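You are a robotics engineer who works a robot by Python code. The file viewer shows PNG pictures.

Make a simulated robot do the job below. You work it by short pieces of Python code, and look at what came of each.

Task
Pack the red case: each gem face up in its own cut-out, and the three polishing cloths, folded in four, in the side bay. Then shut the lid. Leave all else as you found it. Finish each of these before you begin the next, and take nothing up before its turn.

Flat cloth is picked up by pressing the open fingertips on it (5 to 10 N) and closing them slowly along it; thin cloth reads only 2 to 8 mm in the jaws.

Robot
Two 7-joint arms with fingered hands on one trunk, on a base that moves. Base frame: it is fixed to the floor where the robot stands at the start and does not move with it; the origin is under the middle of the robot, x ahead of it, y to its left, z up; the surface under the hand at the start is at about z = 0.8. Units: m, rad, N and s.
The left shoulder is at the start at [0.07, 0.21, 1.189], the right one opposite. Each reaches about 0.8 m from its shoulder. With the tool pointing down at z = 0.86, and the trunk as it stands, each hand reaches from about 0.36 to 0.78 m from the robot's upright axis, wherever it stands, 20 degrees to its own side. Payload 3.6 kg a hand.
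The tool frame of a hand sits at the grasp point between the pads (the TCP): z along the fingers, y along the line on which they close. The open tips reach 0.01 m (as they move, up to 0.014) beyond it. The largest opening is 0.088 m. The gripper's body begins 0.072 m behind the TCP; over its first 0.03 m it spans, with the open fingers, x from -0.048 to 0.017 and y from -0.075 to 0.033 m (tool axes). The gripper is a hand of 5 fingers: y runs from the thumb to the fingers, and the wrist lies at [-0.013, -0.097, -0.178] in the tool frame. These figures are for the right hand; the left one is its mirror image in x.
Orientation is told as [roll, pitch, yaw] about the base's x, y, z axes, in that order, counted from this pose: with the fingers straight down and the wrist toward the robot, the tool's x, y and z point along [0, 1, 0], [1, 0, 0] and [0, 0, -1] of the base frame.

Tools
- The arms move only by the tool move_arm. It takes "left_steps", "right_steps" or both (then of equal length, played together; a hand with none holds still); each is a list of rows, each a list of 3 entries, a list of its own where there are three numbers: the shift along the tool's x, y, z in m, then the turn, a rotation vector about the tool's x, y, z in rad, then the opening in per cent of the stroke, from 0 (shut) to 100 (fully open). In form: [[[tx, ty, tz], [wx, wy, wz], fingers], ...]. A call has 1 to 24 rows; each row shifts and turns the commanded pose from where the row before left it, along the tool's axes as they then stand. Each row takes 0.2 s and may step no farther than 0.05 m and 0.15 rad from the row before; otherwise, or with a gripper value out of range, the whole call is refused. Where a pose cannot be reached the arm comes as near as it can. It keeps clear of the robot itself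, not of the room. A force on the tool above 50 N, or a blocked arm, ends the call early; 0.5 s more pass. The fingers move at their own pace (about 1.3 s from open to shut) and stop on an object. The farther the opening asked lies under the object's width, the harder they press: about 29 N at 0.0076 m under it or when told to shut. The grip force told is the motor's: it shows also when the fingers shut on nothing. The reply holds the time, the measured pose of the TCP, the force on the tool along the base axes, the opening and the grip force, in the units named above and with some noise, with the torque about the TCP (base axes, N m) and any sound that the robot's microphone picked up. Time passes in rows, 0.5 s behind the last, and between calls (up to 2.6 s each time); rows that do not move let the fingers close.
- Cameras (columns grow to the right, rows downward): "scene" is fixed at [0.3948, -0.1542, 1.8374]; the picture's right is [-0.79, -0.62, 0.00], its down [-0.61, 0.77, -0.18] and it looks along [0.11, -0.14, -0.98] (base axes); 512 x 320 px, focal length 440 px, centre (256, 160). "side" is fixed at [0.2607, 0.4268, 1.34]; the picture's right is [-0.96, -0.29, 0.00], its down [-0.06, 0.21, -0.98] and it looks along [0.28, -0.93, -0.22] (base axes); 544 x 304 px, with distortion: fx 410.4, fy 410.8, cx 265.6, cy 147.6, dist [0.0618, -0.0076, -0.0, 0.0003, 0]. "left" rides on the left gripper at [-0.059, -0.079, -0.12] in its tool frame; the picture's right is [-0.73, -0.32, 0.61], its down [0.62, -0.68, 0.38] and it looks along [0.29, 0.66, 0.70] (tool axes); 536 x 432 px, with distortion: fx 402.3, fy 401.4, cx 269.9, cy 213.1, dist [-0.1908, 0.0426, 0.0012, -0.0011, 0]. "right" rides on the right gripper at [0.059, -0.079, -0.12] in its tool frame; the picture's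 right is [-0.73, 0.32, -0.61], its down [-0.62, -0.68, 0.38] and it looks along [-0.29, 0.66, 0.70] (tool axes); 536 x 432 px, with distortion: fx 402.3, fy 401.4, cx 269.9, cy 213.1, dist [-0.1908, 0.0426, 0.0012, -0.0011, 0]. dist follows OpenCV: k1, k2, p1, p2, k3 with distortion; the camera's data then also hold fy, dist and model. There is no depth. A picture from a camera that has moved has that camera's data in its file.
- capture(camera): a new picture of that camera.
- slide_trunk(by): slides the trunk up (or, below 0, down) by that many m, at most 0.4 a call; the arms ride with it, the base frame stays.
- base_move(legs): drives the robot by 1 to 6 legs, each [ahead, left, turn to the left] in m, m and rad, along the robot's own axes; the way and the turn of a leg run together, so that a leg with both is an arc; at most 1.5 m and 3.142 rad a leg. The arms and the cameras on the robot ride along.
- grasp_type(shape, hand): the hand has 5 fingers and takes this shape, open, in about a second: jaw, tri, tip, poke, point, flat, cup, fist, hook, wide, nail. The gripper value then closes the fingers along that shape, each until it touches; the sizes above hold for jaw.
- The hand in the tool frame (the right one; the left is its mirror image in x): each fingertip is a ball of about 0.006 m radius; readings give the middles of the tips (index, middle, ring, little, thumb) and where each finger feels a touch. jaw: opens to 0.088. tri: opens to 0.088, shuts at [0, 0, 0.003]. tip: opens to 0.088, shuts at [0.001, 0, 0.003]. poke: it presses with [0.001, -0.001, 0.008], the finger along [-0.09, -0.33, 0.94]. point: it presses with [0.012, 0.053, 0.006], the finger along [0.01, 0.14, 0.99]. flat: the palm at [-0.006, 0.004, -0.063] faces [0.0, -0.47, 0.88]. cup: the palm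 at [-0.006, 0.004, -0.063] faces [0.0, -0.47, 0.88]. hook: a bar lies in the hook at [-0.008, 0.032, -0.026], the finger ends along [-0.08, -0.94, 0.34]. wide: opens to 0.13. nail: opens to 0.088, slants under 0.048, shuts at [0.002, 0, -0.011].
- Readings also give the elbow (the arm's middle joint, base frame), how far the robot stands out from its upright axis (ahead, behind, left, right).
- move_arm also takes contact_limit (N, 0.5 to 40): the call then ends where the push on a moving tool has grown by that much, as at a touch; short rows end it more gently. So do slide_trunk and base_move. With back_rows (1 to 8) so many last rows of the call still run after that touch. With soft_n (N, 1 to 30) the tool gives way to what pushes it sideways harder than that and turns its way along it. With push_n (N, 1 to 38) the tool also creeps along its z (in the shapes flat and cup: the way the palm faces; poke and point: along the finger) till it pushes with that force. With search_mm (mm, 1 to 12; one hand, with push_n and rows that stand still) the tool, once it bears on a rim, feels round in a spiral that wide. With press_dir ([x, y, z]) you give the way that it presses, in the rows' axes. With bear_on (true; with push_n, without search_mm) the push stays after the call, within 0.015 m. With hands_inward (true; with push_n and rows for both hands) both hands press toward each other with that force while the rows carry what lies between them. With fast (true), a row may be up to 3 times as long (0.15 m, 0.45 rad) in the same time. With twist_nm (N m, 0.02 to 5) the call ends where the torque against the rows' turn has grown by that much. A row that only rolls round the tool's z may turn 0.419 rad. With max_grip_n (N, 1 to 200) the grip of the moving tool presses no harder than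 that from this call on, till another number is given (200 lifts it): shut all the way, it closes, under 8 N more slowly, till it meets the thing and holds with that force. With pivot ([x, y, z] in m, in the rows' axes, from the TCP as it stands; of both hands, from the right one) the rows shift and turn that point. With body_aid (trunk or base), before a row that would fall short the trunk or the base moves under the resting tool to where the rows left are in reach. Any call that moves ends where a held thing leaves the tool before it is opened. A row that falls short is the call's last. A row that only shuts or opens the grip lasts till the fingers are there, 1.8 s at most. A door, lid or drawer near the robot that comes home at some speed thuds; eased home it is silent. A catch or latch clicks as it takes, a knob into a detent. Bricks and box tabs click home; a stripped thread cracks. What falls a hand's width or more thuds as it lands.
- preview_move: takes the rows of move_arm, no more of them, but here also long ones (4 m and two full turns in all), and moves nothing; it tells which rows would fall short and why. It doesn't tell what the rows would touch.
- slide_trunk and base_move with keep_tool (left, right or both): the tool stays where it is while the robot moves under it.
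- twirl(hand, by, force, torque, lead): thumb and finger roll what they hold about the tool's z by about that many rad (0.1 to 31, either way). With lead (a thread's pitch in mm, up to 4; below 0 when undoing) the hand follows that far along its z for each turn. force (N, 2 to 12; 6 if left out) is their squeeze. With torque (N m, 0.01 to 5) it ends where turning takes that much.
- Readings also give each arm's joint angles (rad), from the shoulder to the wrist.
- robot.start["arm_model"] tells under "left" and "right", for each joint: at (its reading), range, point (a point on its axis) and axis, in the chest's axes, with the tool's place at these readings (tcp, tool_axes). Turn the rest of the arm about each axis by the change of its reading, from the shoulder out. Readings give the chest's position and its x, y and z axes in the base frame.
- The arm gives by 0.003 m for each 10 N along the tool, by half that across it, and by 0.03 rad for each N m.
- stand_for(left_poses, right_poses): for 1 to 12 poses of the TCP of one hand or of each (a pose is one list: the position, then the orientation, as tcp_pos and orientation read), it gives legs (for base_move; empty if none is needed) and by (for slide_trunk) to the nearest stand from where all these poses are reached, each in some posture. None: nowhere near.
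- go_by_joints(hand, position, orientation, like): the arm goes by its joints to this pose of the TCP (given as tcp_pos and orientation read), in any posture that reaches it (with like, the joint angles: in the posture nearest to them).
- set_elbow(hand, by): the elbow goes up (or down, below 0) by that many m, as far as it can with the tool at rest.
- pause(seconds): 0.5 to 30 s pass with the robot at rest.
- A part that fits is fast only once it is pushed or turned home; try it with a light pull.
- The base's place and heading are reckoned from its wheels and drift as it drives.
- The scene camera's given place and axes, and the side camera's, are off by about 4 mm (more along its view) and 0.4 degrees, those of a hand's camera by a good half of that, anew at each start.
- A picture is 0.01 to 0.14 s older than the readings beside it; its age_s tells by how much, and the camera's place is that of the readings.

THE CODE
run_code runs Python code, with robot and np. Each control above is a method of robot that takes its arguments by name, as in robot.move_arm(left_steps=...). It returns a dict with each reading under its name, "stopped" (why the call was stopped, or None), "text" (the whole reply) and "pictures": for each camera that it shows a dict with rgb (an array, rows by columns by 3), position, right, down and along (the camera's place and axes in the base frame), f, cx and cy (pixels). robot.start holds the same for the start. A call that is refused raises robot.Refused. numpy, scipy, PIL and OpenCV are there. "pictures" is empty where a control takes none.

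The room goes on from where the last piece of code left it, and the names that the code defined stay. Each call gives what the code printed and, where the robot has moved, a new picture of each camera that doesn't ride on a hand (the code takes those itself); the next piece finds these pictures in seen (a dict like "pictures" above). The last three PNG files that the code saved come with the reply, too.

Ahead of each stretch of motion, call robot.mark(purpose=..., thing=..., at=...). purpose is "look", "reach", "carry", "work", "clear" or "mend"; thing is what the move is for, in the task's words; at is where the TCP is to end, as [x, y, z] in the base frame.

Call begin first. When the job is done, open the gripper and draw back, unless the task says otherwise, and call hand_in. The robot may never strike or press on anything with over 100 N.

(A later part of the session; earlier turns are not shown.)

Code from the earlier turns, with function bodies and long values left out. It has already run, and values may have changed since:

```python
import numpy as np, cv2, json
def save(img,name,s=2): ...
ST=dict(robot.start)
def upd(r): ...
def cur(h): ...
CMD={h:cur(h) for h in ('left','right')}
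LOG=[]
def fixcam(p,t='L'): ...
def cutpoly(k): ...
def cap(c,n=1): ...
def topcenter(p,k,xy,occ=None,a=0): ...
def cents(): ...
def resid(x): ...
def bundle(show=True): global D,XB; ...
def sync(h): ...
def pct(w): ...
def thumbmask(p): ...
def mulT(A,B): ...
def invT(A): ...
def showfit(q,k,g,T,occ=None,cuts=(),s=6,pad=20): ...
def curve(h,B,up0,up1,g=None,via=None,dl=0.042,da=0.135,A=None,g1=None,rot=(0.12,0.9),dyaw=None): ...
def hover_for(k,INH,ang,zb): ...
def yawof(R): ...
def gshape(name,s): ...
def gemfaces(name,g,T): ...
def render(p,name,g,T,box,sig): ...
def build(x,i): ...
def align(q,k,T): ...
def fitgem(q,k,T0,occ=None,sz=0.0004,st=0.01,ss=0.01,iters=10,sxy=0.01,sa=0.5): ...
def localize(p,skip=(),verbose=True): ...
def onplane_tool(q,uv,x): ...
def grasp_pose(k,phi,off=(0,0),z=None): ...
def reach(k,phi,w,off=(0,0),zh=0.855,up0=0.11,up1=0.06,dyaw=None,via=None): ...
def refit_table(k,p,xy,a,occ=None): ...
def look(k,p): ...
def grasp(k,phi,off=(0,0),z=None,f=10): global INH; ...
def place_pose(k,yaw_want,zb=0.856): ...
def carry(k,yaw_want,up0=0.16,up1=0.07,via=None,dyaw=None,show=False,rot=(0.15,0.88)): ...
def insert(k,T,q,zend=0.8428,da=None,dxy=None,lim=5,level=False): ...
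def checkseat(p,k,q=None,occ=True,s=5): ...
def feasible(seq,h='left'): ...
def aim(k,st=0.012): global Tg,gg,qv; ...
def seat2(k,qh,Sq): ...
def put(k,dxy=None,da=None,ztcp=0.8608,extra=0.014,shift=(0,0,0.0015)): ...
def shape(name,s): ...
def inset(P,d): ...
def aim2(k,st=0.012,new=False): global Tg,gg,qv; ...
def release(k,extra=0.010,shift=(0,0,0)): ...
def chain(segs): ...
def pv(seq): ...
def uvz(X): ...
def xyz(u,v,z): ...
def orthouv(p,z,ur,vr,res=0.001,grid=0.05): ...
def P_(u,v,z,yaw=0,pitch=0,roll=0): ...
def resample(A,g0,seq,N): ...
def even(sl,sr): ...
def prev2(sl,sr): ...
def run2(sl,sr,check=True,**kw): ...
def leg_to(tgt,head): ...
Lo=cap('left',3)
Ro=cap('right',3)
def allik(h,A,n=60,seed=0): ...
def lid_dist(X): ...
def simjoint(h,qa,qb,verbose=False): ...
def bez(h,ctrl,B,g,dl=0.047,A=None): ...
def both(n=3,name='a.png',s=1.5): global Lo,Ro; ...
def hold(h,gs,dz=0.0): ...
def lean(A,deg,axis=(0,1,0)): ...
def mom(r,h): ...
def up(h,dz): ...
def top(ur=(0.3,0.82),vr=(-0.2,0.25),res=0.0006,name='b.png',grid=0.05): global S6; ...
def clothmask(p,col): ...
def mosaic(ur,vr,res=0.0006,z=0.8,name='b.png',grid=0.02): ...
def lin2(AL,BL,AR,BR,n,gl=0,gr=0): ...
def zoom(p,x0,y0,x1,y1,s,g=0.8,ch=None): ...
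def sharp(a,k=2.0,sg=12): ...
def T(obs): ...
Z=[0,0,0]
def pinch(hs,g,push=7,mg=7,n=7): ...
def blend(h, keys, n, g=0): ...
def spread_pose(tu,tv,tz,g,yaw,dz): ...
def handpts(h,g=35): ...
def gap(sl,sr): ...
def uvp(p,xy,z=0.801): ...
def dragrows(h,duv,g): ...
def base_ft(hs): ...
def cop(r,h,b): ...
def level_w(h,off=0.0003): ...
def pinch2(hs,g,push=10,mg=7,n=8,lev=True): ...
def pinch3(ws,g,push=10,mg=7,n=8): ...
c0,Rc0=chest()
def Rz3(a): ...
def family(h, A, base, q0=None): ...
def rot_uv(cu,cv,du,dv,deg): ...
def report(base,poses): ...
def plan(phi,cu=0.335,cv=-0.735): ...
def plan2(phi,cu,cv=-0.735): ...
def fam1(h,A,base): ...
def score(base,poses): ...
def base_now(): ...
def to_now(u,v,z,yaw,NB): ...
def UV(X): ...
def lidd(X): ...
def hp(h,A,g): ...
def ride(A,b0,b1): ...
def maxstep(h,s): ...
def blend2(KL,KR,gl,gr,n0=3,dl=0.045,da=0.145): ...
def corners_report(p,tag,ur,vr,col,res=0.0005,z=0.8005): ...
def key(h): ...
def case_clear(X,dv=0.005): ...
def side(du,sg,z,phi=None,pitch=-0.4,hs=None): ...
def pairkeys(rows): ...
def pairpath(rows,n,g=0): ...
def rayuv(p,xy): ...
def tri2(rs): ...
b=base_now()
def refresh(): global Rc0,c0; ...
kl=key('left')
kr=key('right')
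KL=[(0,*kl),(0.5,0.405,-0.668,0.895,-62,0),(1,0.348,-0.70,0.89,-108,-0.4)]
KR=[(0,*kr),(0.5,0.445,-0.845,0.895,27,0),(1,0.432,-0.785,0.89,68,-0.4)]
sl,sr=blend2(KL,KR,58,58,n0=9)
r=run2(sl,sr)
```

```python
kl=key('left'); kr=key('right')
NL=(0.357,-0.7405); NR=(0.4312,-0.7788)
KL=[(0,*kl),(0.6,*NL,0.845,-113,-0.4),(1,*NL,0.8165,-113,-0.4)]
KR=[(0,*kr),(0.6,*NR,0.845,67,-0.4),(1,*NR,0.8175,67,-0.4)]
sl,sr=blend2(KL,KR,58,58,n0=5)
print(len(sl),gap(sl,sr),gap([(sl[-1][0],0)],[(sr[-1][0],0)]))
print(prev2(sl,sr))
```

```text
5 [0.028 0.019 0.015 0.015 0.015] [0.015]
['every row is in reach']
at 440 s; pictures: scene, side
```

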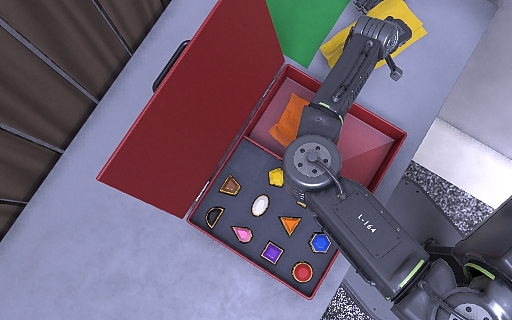

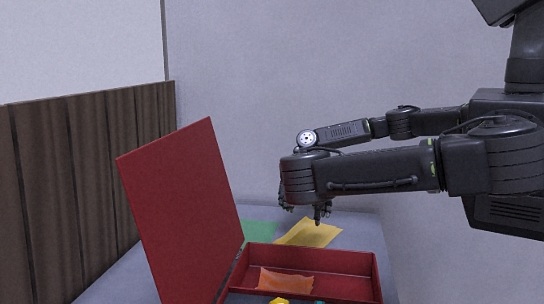

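```python
r=run2(sl,sr)
print({h:np.degrees(level_w(h)) for h in ('left','right')}, ST['left_joint angles'],ST['right_joint angles'])
for h in ('left','right'):
    t=np.array(ST[h+'_fingertips']); A=cur(h); print(h,np.round(UV(t@A[1].T+A[0]),4).tolist())
both(3); mosaic((0.28,0.52),(-0.90,-0.60),0.0004,0.803,'b.png',0.02)
```

```text
left uvz [ 0.357 -0.74   0.817] err [-0.4  0.   0.2] rpy [   0.    -0.6 -106.6] F [0.4, 0.4, 0.3] w 0.049 gf 0.1 elbow [ 0.311 -0.388  1.072] touch None
right uvz [ 0.431 -0.779  0.818] err [-0.3  0.   0.2] rpy [ 0.  -0.4 73.4] F [-0.5, 0.4, 0.3] w 0.0508 gf 0.1 elbow [ 0.131 -0.855  1.102] touch None
t 441.9 stop None ['stands out: [0.64, 0.27, 0.27, 0.42]']
{'left': np.float64(-0.23906378315189172), 'right': np.float64(-1.9374721576710157)} [1.159, -0.138, -1.588, 0.82, 1.752, -0.841, -0.897] [1.232, 0.606, -1.634, 0.948, 2.19, -1.011, -1.454]
left [[0.3395, -0.7671, 0.8139], [0.3528, -0.7728, 0.8134], [0.3643, -0.7787, 0.8171], [0.3764, -0.786, 0.8269], [0.3695, -0.7109, 0.814]]
right [[0.4387, -0.7479, 0.8131], [0.4523, -0.7549, 0.8135], [0.4638, -0.7589, 0.8168], [0.4766, -0.7628, 0.8281], [0.4182, -0.8084, 0.8156]]
at 442 s; pictures: scene, side, a.png, b.png
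```

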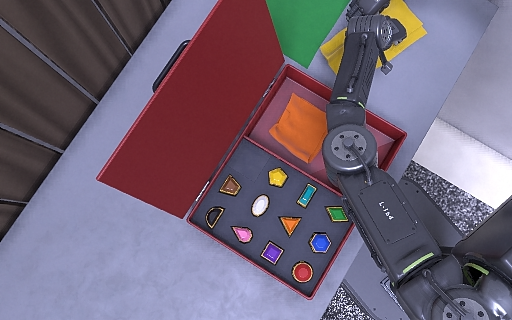

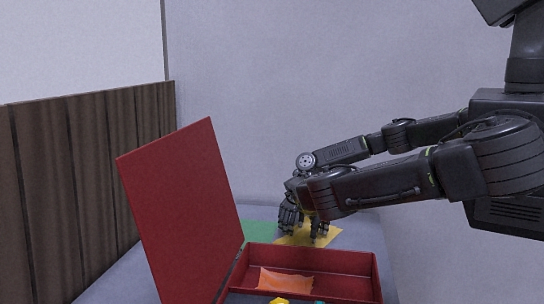

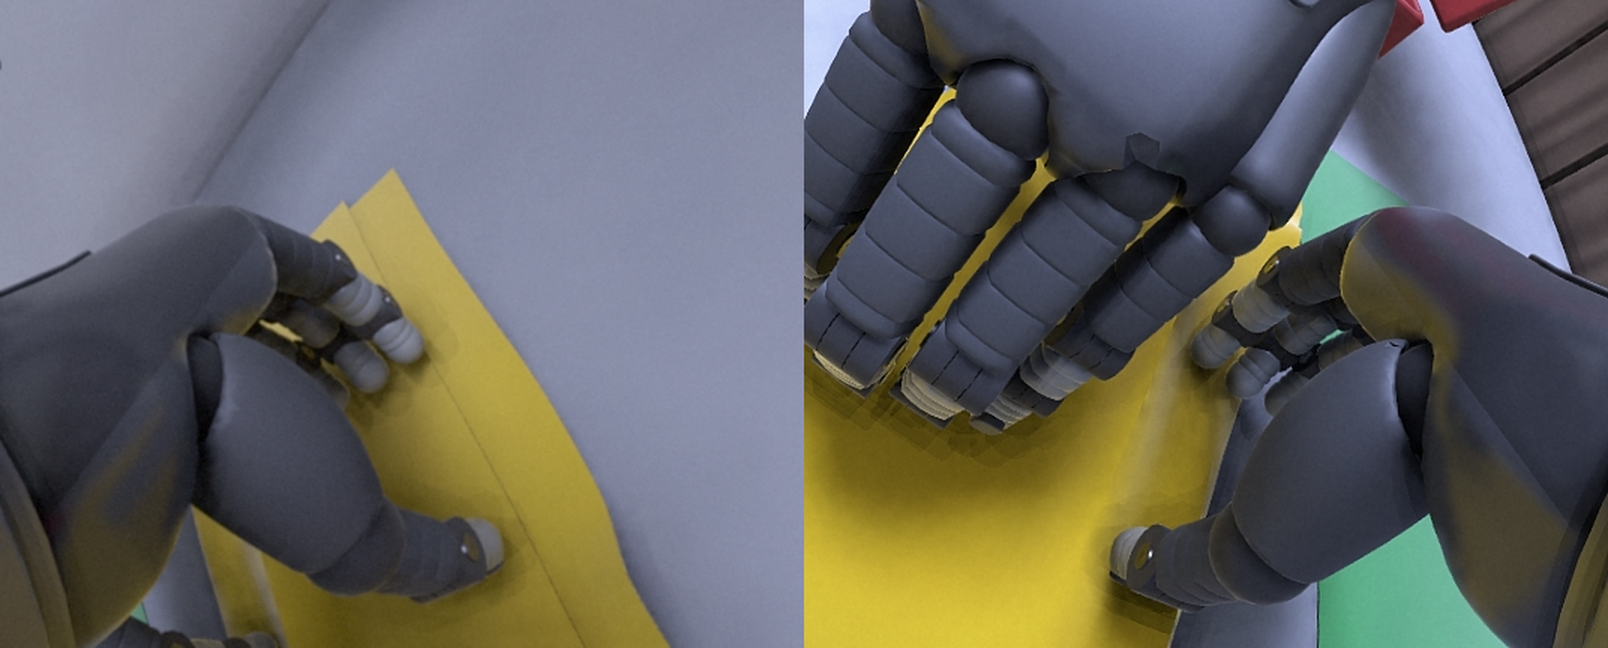

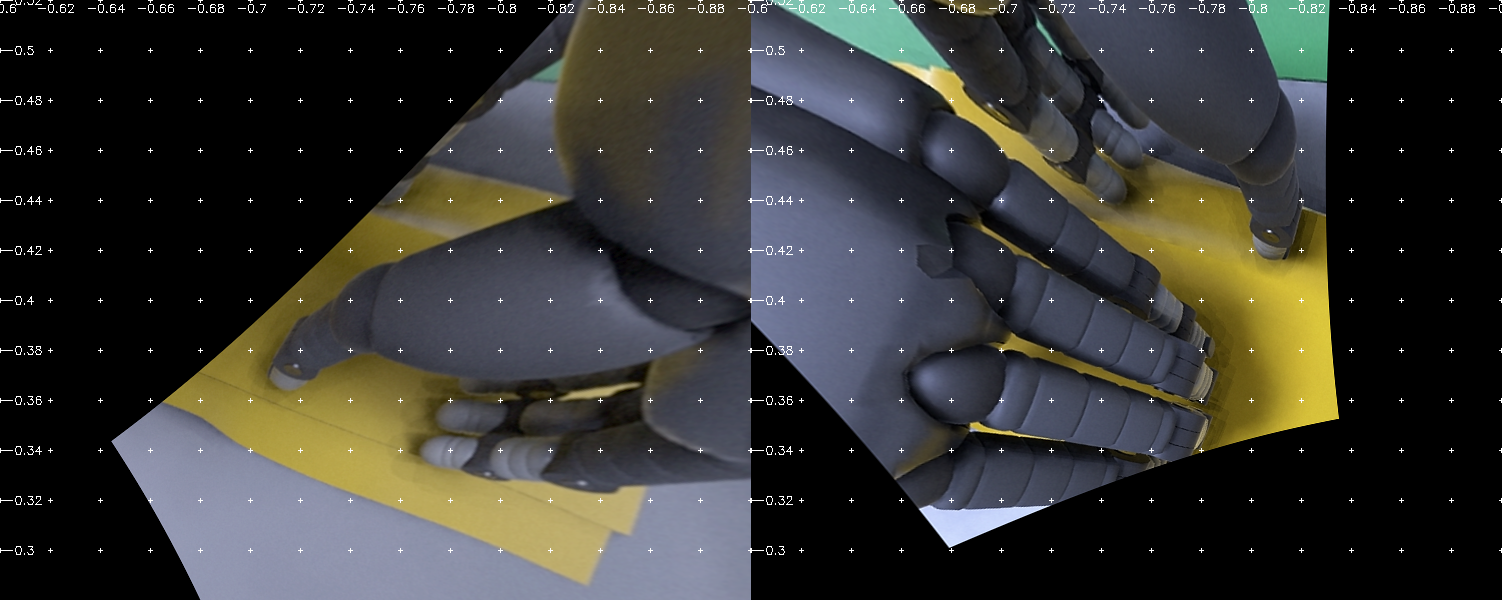

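```python
robot.mark(purpose='work',thing='yellow polishing cloth (second fold)',at=list(map(float,xyz(0.394,-0.76,0.811))))
r=pinch3({'left':-0.2,'right':-0.9},58,push=10,mg=7)
both(3)
```

```text
left pressed None [ 0.357 -0.741  0.811] [1.6, -0.6, 11.6] tips z [0.8079, 0.8083, 0.8112, 0.8211, 0.8079] y [0.0312, 0.0305, 0.0322, 0.0343, -0.0307]
right pressed None [ 0.431 -0.778  0.811] [-0.4, 0.2, 10.0] tips z [0.8066, 0.8085, 0.8104, 0.8217, 0.8081] y [0.0314, 0.0306, 0.0311, 0.0326, -0.0331]
left shut None [ 0.356 -0.741  0.81 ] [0.9, -0.9, 9.6] 0.018 0.1 gaps [0.037 0.037] [[-0.0049, 0.0057, 0.0033], [0.0092, 0.005, 0.0022], [0.0232, -0.0003, 0.0018], [0.0361, 0.0011, -0.0103], [0.0012, -0.0307, 0.0023]]
right shut None [ 0.432 -0.777  0.809] [0.2, 2.5, 10.0] 0.0148 7.4 gaps [0.018 0.021] [[0.0045, 0.0108, 0.001], [-0.0087, 0.0111, 0.0018], [-0.0227, 0.0088, 0.0], [-0.0359, 0.01, -0.009], [0.0013, -0.007, 0.0]]
at 447 s; pictures: scene, side, a.png
```

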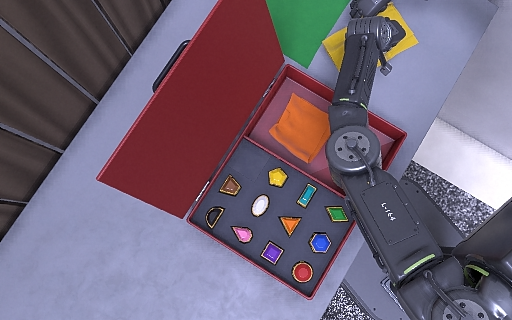

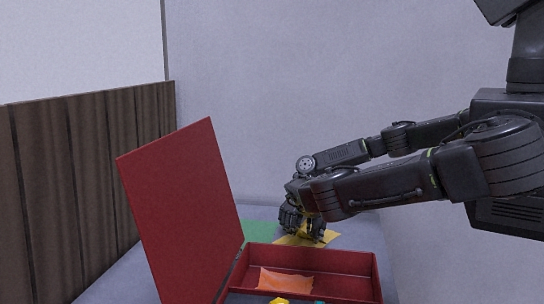

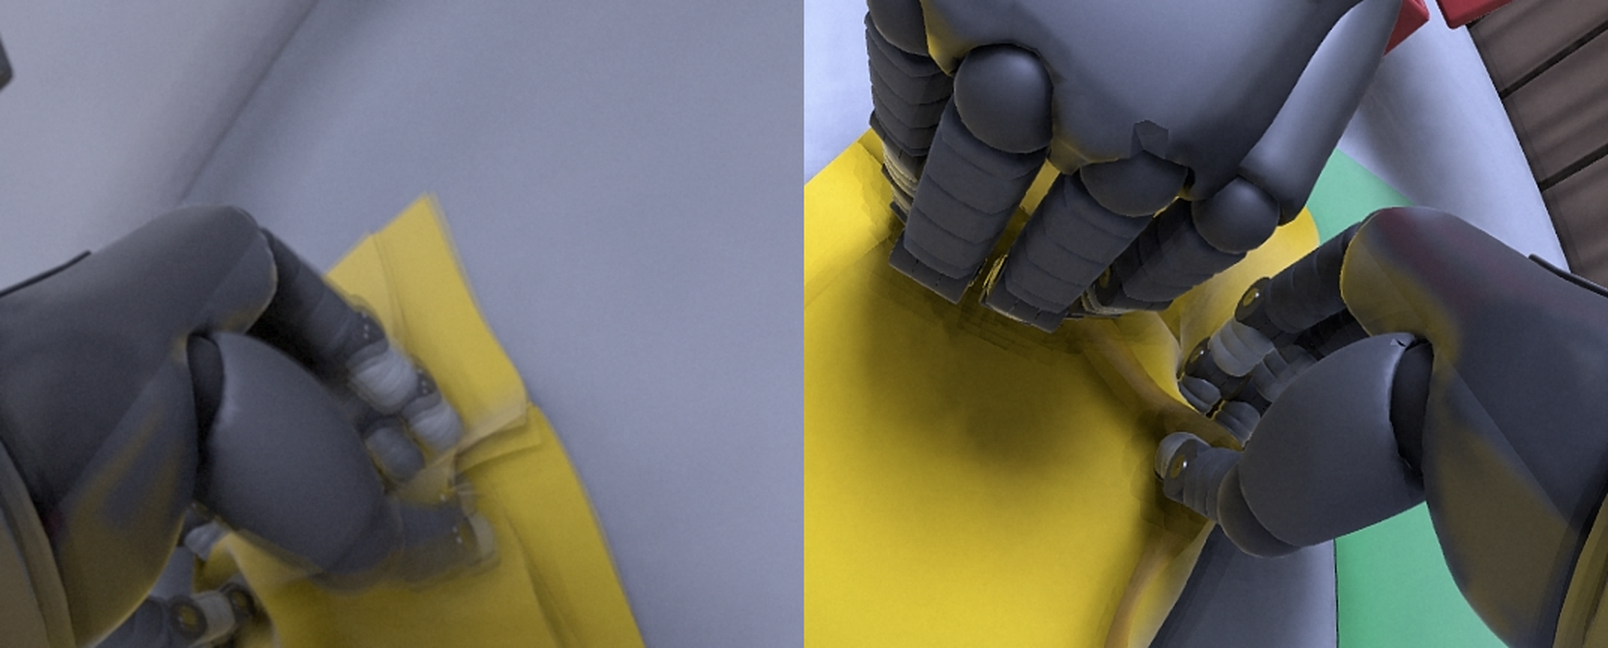

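```python
def firm(hs=('left','right'),push=6,mg=12,n=4):
    r=robot.move_arm(push_n=push,max_grip_n=mg,**{h+'_steps':[[Z,Z,0]]*n for h in hs}); upd(r)
    for h in hs:
        sync(h); t=np.array(r[h+'_fingertips'])
        print(h,r['stopped'],uvz(r[h+'_tcp_pos']),r[h+'_force'],r[h+'_grip_width'],r[h+'_gripper_force'],'gaps',np.round(np.linalg.norm(t[:2]-t[4],axis=1),4),t.tolist())
    return r
r=firm(); both(3)
```

```text
left None [ 0.356 -0.741  0.811] [0.2, -1.3, 5.1] 0.0 11.8 gaps [0.013 0.014] [[-0.0075, -0.0036, 0.0016], [0.0072, -0.0023, 0.0027], [0.0232, -0.0003, 0.0018], [0.0344, -0.0005, -0.0101], [-0.0002, -0.0141, 0.0021]]
right None [ 0.432 -0.777  0.81 ] [-0.5, 1.4, 5.8] 0.0063 12.9 gaps [0.012 0.015] [[0.0049, 0.0068, 0.0029], [-0.0086, 0.0069, 0.0028], [-0.0224, 0.0029, -0.0003], [-0.0369, 0.0053, -0.0098], [0.0008, -0.0042, -0.0011]]
at 449 s; pictures: scene, side, a.png
```

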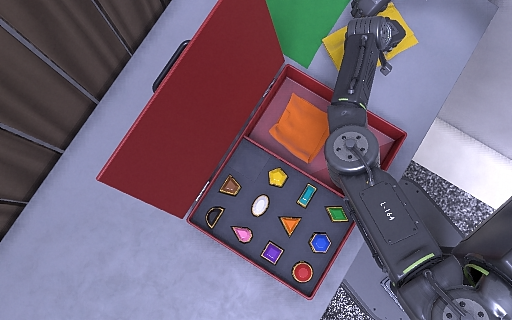

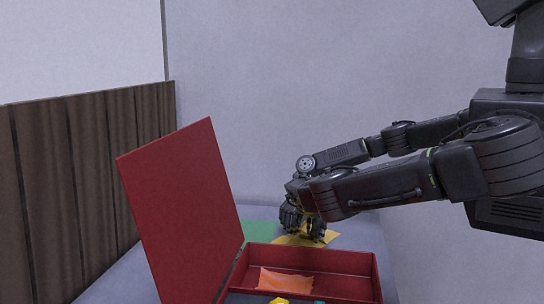

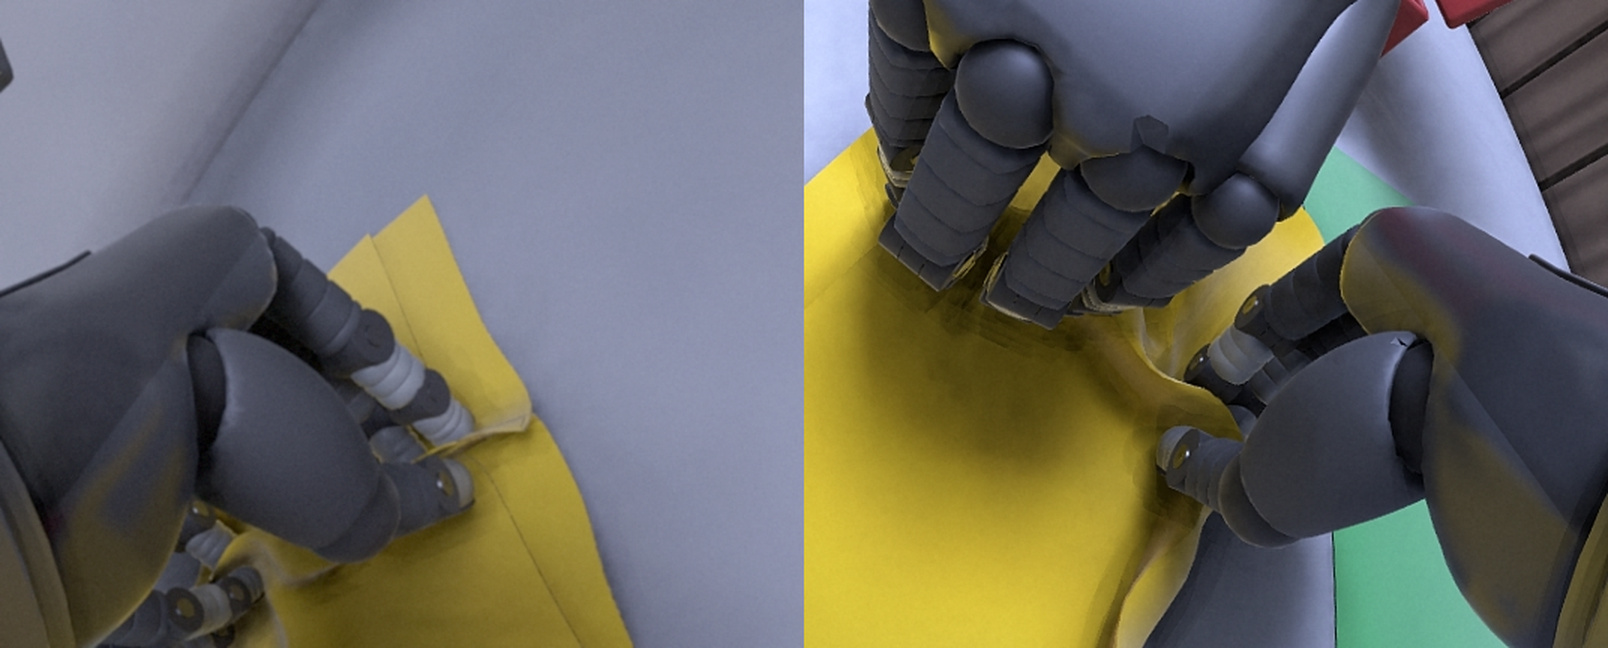

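```python
robot.mark(purpose='carry',thing='yellow polishing cloth',at=list(map(float,xyz(0.29,-0.42,0.826))))
kl=key('left'); kr=key('right'); print(np.round(kl,4),np.round(kr,4))
KL=[(0,*kl),(0.3,kl[0],kl[1],0.819,kl[3],kl[4]),(1,kl[0]+0.0005,kl[1],0.858,kl[3],kl[4])]
KR=[(0,*kr),(0.3,kr[0],kr[1],0.818,kr[3],kr[4]),(1,kr[0]-0.0007,kr[1],0.857,kr[3],kr[4])]
sl,sr=blend2(KL,KR,0,0,n0=4)
r=run2(sl,sr,max_grip_n=12)
both(3)
for h in ('left','right'):
    t=np.array(ST[h+'_fingertips']); print(h,np.round(np.linalg.norm(t[:2]-t[4],axis=1),4))
Sd=cap('side',3); save(Sd['rgb'][190:280,230:390],'c.png',7)
```

```text
[   0.356   -0.741    0.811 -112.966   -0.63 ] [ 0.432 -0.777  0.81  67.    -1.49 ]
left uvz [ 0.357 -0.741  0.855] err [ 0.1  0.2 -3.2] rpy [   0.    -0.5 -106.6] F [0.5, 0.1, -0.5] w 0.0 gf 12.1 elbow [ 0.325 -0.378  1.089] touch None
right uvz [ 0.43  -0.778  0.854] err [-0.5 -0.6 -3.4] rpy [-0.1 -1.3 73.3] F [0.1, 0.9, -0.4] w 0.0058 gf 11.6 elbow [ 0.122 -0.868  1.117] touch None
t 450.3 stop None ['stands out: [0.64, 0.27, 0.27, 0.44]']
left [0.013 0.015]
right [0.012 0.015]
at 450 s; pictures: scene, side, a.png, c.png
```

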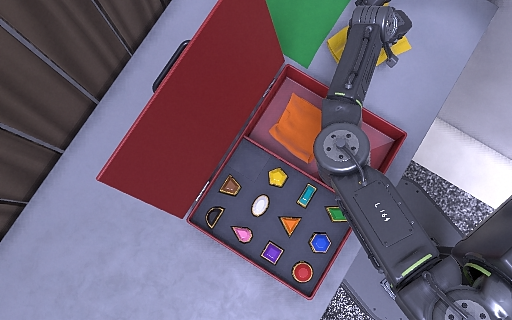

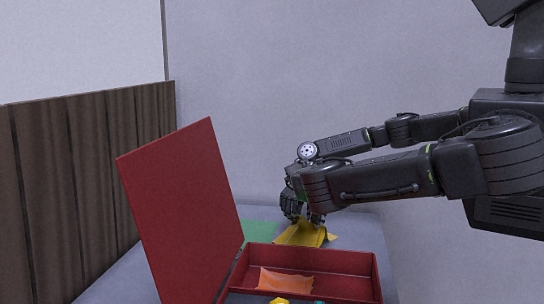

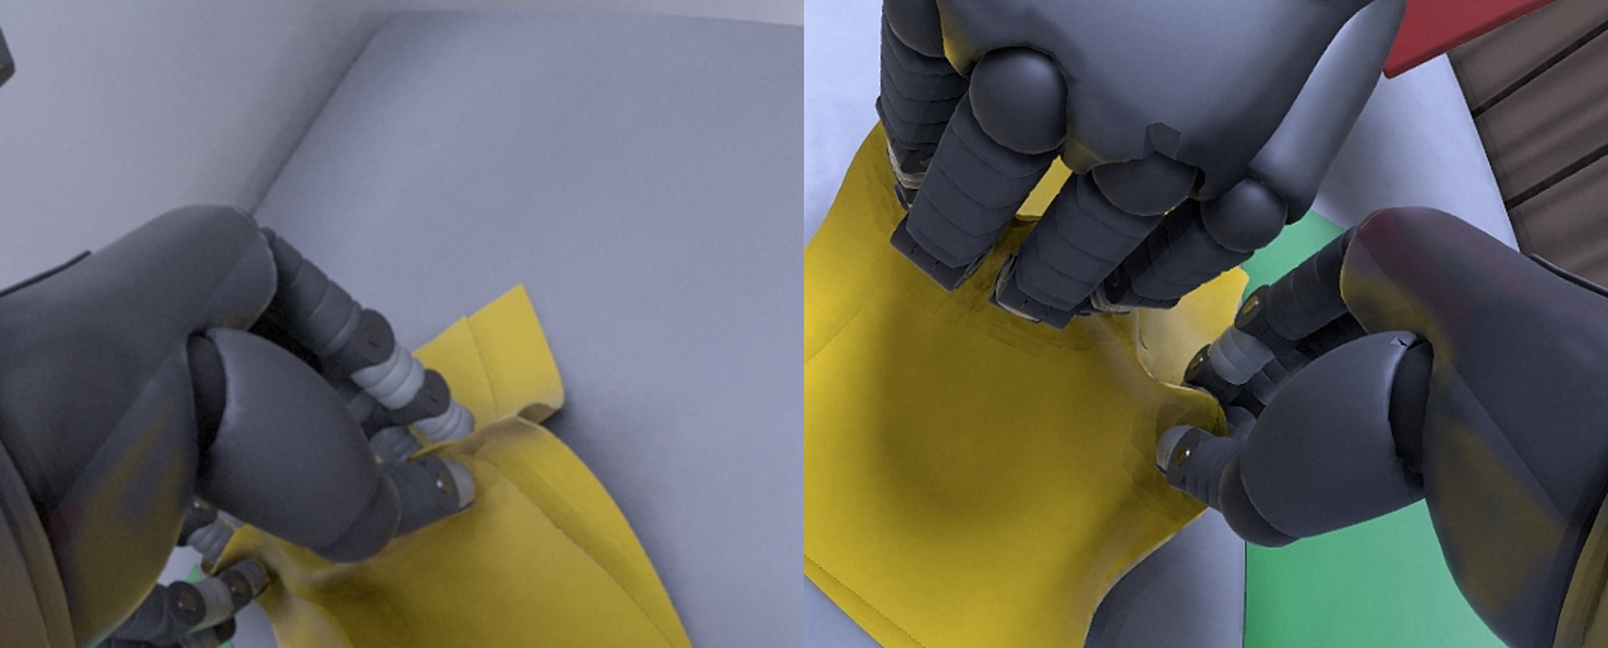

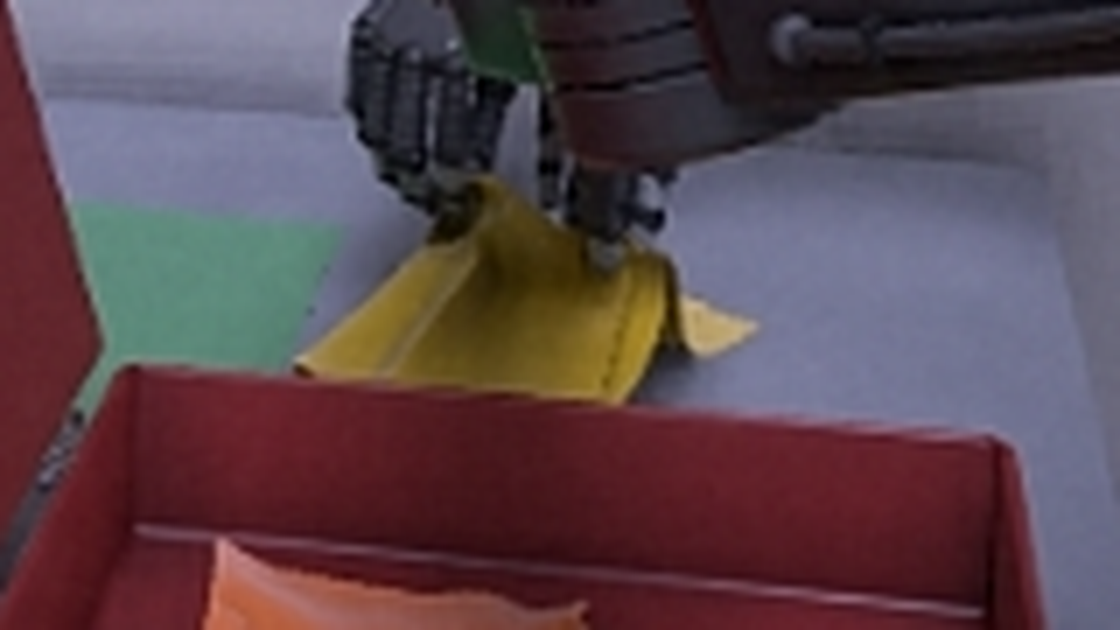

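```python
sync('left'); sync('right')
def grab_pair():
    global PL0,PR0,PM0
    PL0=CMD['left']; PR0=CMD['right']; PM0=(PL0[0]+PR0[0])/2
    return uvz(PM0)
def rigid(rows,n,g=0):
    # rows: t,u,v,z of the midpoint, turn (deg) from the pose at grab_pair
    from scipy.interpolate import PchipInterpolator as PC
    K=np.array(rows,float); f=PC(K[:,0],K[:,1:]); sl=[];sr=[]
    for t in np.linspace(K[0,0],K[-1,0],n+1)[1:]:
        u,v,z,a=f(t); R=Rz3(np.radians(a)); m=xyz(u,v,z)
        sl.append(((m+R@(PL0[0]-PM0),R@PL0[1]),g)); sr.append(((m+R@(PR0[0]-PM0),R@PR0[1]),g))
    return sl,sr
m=grab_pair(); print(m)
sl,sr=rigid([(0,*m,0),(0.4,0.39,-0.756,0.94,2),(0.72,0.35,-0.715,1.005,14),(1,0.308,-0.635,1.02,24)],10)
s2l,s2r=rigid([(0,0.308,-0.635,1.02,24),(0.3,0.302,-0.53,1.015,24),(0.6,0.302,-0.525,0.93,24),(1,0.302,-0.42,0.826,24)],12)
print(maxstep('left',sl),prev2(sl+s2l,sr+s2r))
for A in (s2l[3][0],s2l[-1][0]): print(np.round(fam1('left',A,base_now()),2))
```

```text
[ 0.394 -0.759  0.854]
(np.float64(0.035458224291019184), np.float64(0.07834105693514283)) ['every row is in reach']
[[ 1.09  0.57 -1.1   2.35  1.16 -1.38  0.39  0.35 -0.17  1.08  0.03]
 [ 1.56  0.66 -1.56  2.35  1.24 -1.    0.55  0.37 -0.15  1.19  0.16]
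 [ 1.96  0.6  -1.96  2.35  1.27 -0.67  0.69  0.36 -0.16  1.28  0.16]]
[[ 0.55  1.   -1.21  2.33  0.83 -0.88  0.01  0.25 -0.03  1.03  0.18]
 [ 1.15  1.01 -1.88  2.33  0.7  -0.64  0.36  0.31 -0.05  1.11  0.18]
 [ 1.5   0.9  -2.28  2.33  0.48 -0.51  0.73  0.34 -0.08  1.16  0.18]]
at 450 s; pictures: scene, side
```

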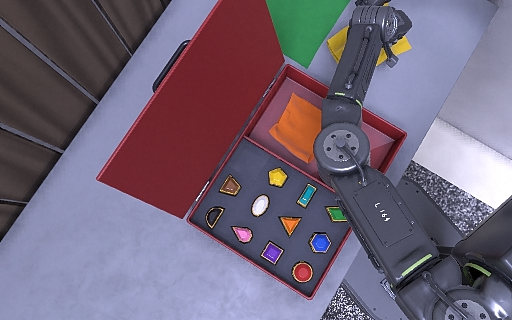

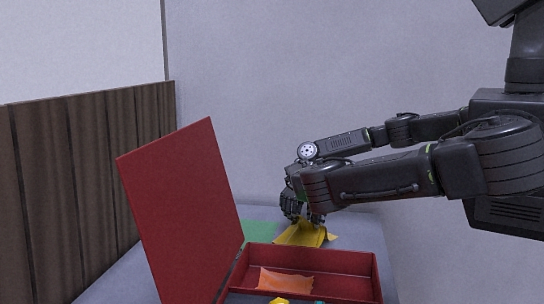

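```python
r=run2(sl,sr)
both(3); Sd=cap('side',3); save(Sd['rgb'][130:304,220:420],'c.png',5)
```

```text
left uvz [ 0.268 -0.633  1.021] err [1.2 0.3 0.4] rpy [ -0.1  -0.5 -82.6] F [0.3, 0.1, -0.6] w 0.0 gf 12.0 elbow [ 0.379 -0.259  1.22 ] touch None
right uvz [ 0.349 -0.638  1.02 ] err [ 0.3 -1.   0.6] rpy [ 0.2 -1.4 97.5] F [0.9, 0.2, 0.6] w 0.0058 gf 12.2 elbow [ 0.111 -0.887  1.198] touch None
t 453.0 stop None ['stands out: [0.56, 0.27, 0.34, 0.46]']
at 455 s; pictures: scene, side, a.png, c.png
```

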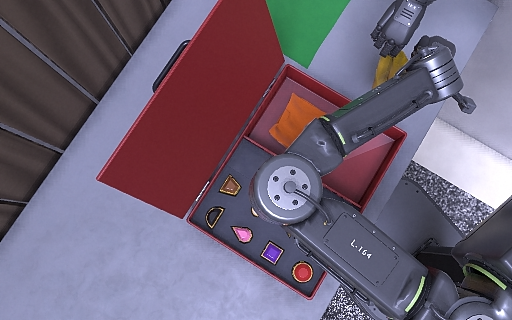

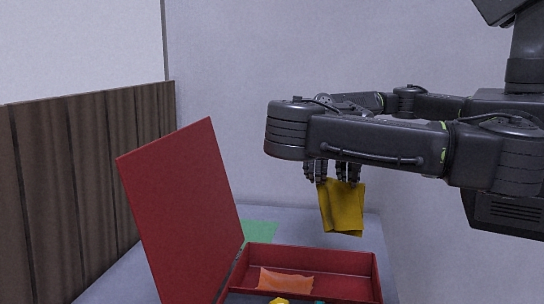

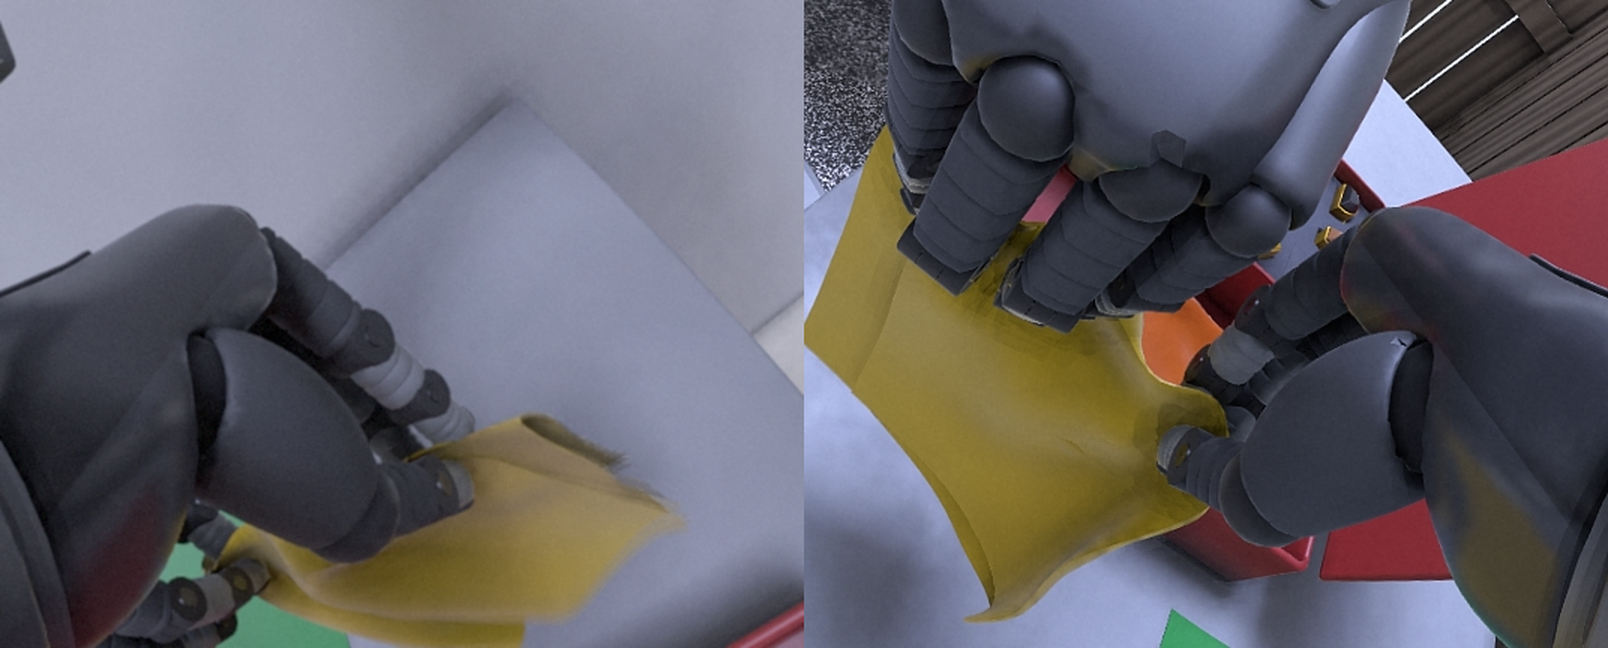

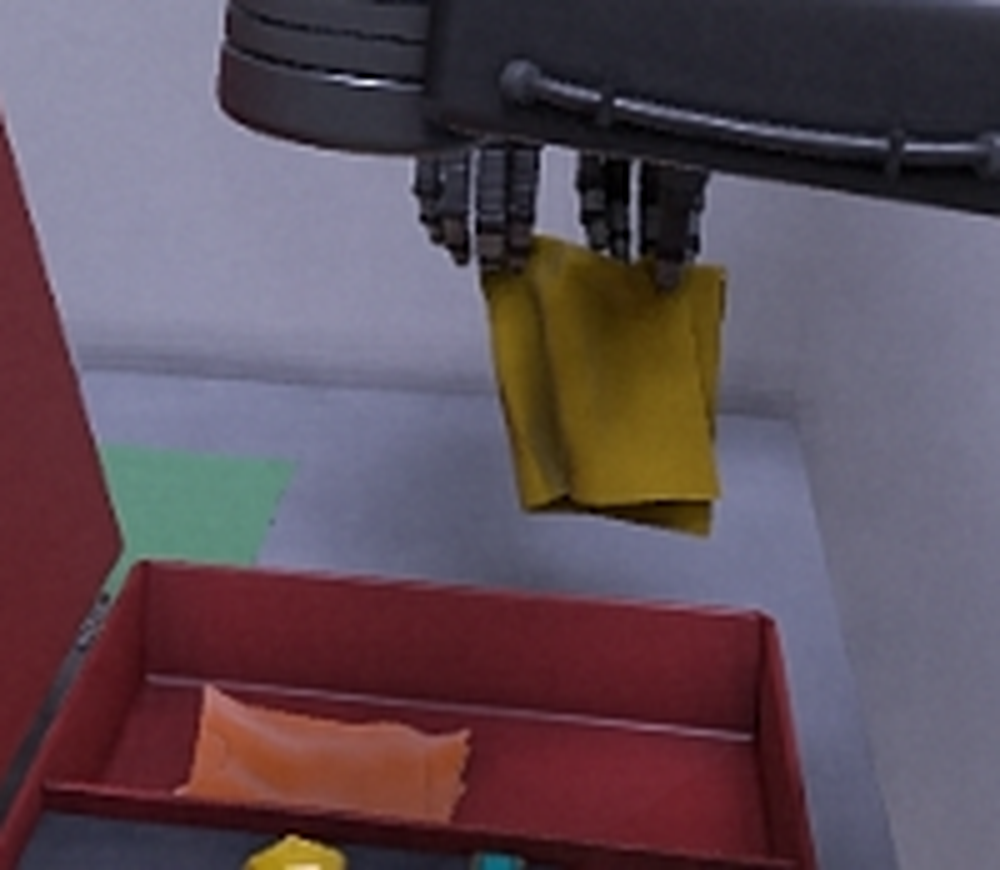

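```python
def onv(p,xy,v):
    o,d=rayuv(p,xy); return np.round(o+d*(v-o[1])/d[1],4)
for nm,xy in [('near top',(725,270)),('near bot lead',(718,497)),('near bot trail',(708,533)),('far bot',(525,510)),('far top',(482,278)),('thumb tip',(667,290))]:
    print(nm,onv(Sd,(220+xy[0]/5,130+xy[1]/5),-0.635))
pR=fixcam(Ro,'R')
print('rim far right corner outer',uvp(pR,((1308-804)/1.5,567/1.5),0.80),uvp(pR,((1312-804)/1.5,540/1.5),0.869))
print('green corner',uvp(pR,((1172-804)/1.5,610/1.5),0.80))
pL=fixcam(Lo)
print('rim L',uvp(pL,(735/1.5,645/1.5),0.869),uvp(pL,(803/1.5,603/1.5),0.869))
print('side: rim near-right, far-right',uvp(Sd,(220+775/5,130+612/5),0.869),uvp(Sd,(220+138/5,130+563/5),0.869))
```

```text
near top [ 0.236 -0.635  1.02 ]
near bot lead [ 0.234 -0.635  0.896]
near bot trail [ 0.238 -0.635  0.876]
far bot [ 0.332 -0.635  0.881]
far top [ 0.358 -0.635  1.008]
thumb tip [ 0.264 -0.635  1.007]
rim far right corner outer [ 0.593 -0.515  0.8  ] [ 0.529 -0.539  0.869]
green corner [ 0.491 -0.6    0.8  ]
rim L [ 0.252 -0.56   0.869] [ 0.221 -0.56   0.869]
side: rim near-right, far-right [ 0.209 -0.566  0.869] [ 0.526 -0.56   0.869]
at 455 s; pictures: none, as the robot has not moved
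```

```python
print('trail far',uvp(pR,((965-804)/1.5,620/1.5),0.885),'trail far2',uvp(pR,((995-804)/1.5,600/1.5),0.885),'trail mid',uvp(pR,((905-804)/1.5,455/1.5),0.878))
print('trail near',uvp(pL,(625/1.5,462/1.5),0.876),'lead near',uvp(pL,(683/1.5,522/1.5),0.896),uvp(pL,(665/1.5,500/1.5),0.896),'lead far',uvp(pL,(572/1.5,615/1.5),0.89))
both(1)
```

```text
trail far [ 0.355 -0.681  0.885] trail far2 [ 0.362 -0.668  0.885] trail mid [ 0.299 -0.637  0.878]
trail near [ 0.251 -0.648  0.876] lead near [ 0.24  -0.607  0.896] [ 0.242 -0.618  0.896] lead far [ 0.3   -0.599  0.89 ]
at 455 s; pictures: a.png
```

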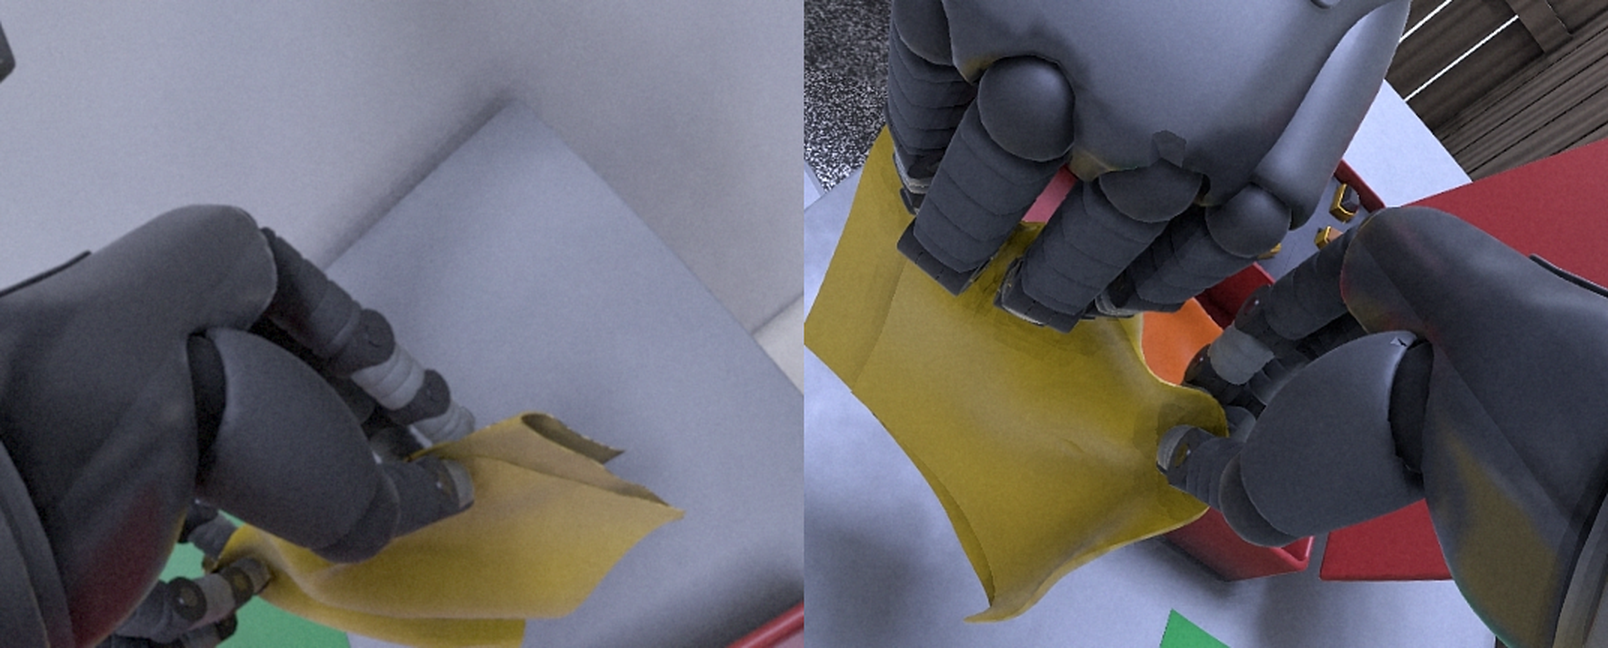

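```python
sync('left'); sync('right'); m=grab_pair(); print(m)
rows=[(0,*m,0),(0.16,0.306,-0.622,0.975,0),(0.36,0.304,-0.575,0.935,0),(0.56,0.303,-0.52,0.905,0),(0.78,0.303,-0.462,0.865,0),(1,0.303,-0.416,0.828,0)]
sl,sr=rigid(rows,16)
def wall_clear(X):
    U=UV(X); out=[]
    for lo,hi in (([0.213,-0.561,0.7],[0.53,-0.553,0.869]),([0.213,-0.364,0.7],[0.53,-0.358,0.8585]),([0.213,-0.56,0.7],[0.221,-0.13,0.869]),([0.522,-0.56,0.7],[0.53,-0.13,0.869]),([0.22,-0.358,0.7],[0.522,-0.135,0.866])):
        out.append(np.linalg.norm(np.maximum(0,np.maximum(np.array(lo)-U,U-np.array(hi))),axis=1).min())
    return min(out)
print([round(float(wall_clear(hp('left',A,0))),3) for A,g in sl]); print([round(float(wall_clear(hp('right',A,0))),3) for A,g in sr])
print(maxstep('left',sl),prev2(sl,sr))
```

```text
[ 0.309 -0.635  1.02 ]
[0.126, 0.107, 0.091, 0.077, 0.066, 0.055, 0.045, 0.037, 0.034, 0.026, 0.021, 0.02, 0.02, 0.02, 0.017, 0.005]
[0.136, 0.118, 0.101, 0.083, 0.067, 0.054, 0.044, 0.035, 0.025, 0.015, 0.021, 0.037, 0.051, 0.041, 0.028, 0.016]
(np.float64(0.020577931801533413), np.float64(0.0)) ['every row is in reach']
at 455 s; pictures: scene, side
```

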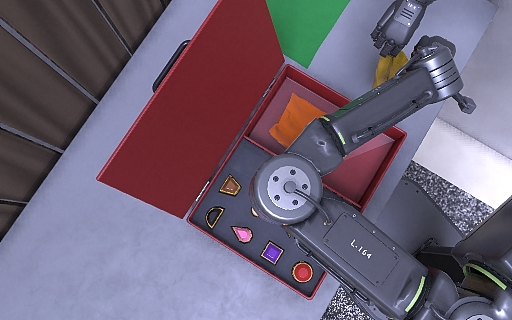

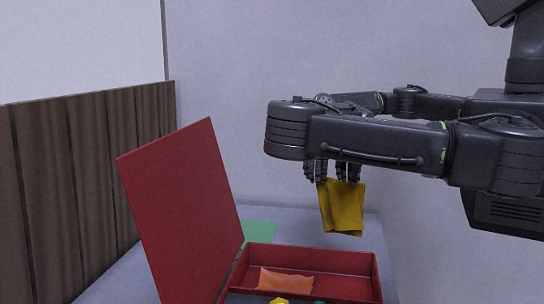

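```python
rows=[(0,*m,0),(0.16,0.306,-0.622,0.975,0),(0.36,0.304,-0.575,0.937,0),(0.56,0.303,-0.52,0.91,0),(0.78,0.303,-0.458,0.868,0),(1,0.303,-0.416,0.833,0)]
sl,sr=rigid(rows,16)
print(min(wall_clear(hp('left',A,0)) for A,g in sl),min(wall_clear(hp('right',A,0)) for A,g in sr))
r=run2(sl,sr)
both(3); Sd=cap('side',3); save(Sd['rgb'][200:304,230:400],'c.png',6); top((0.18,0.56),(-0.62,-0.32),0.0005,'b.png',0.02)
```

```text
0.004834678042524021 0.015991073623547125
left uvz [ 0.262 -0.413  0.833] err [-0.9  0.6 -0.2] rpy [ -0.1  -0.4 -82.6] F [0.4, -0.1, -0.5] w 0.0 gf 11.9 elbow [ 0.313 -0.05   1.128] touch None
right uvz [ 0.345 -0.418  0.832] err [ 0.9  1.1 -0.6] rpy [ 0.2 -1.5 97.5] F [0.6, 0.8, 1.3] w 0.0056 gf 11.6 elbow [ 0.209 -0.751  1.104] touch None
t 459.3 stop None ['stands out: [0.49, 0.27, 0.53, 0.3]']
at 459 s; pictures: scene, side, a.png, c.png, b.png
```

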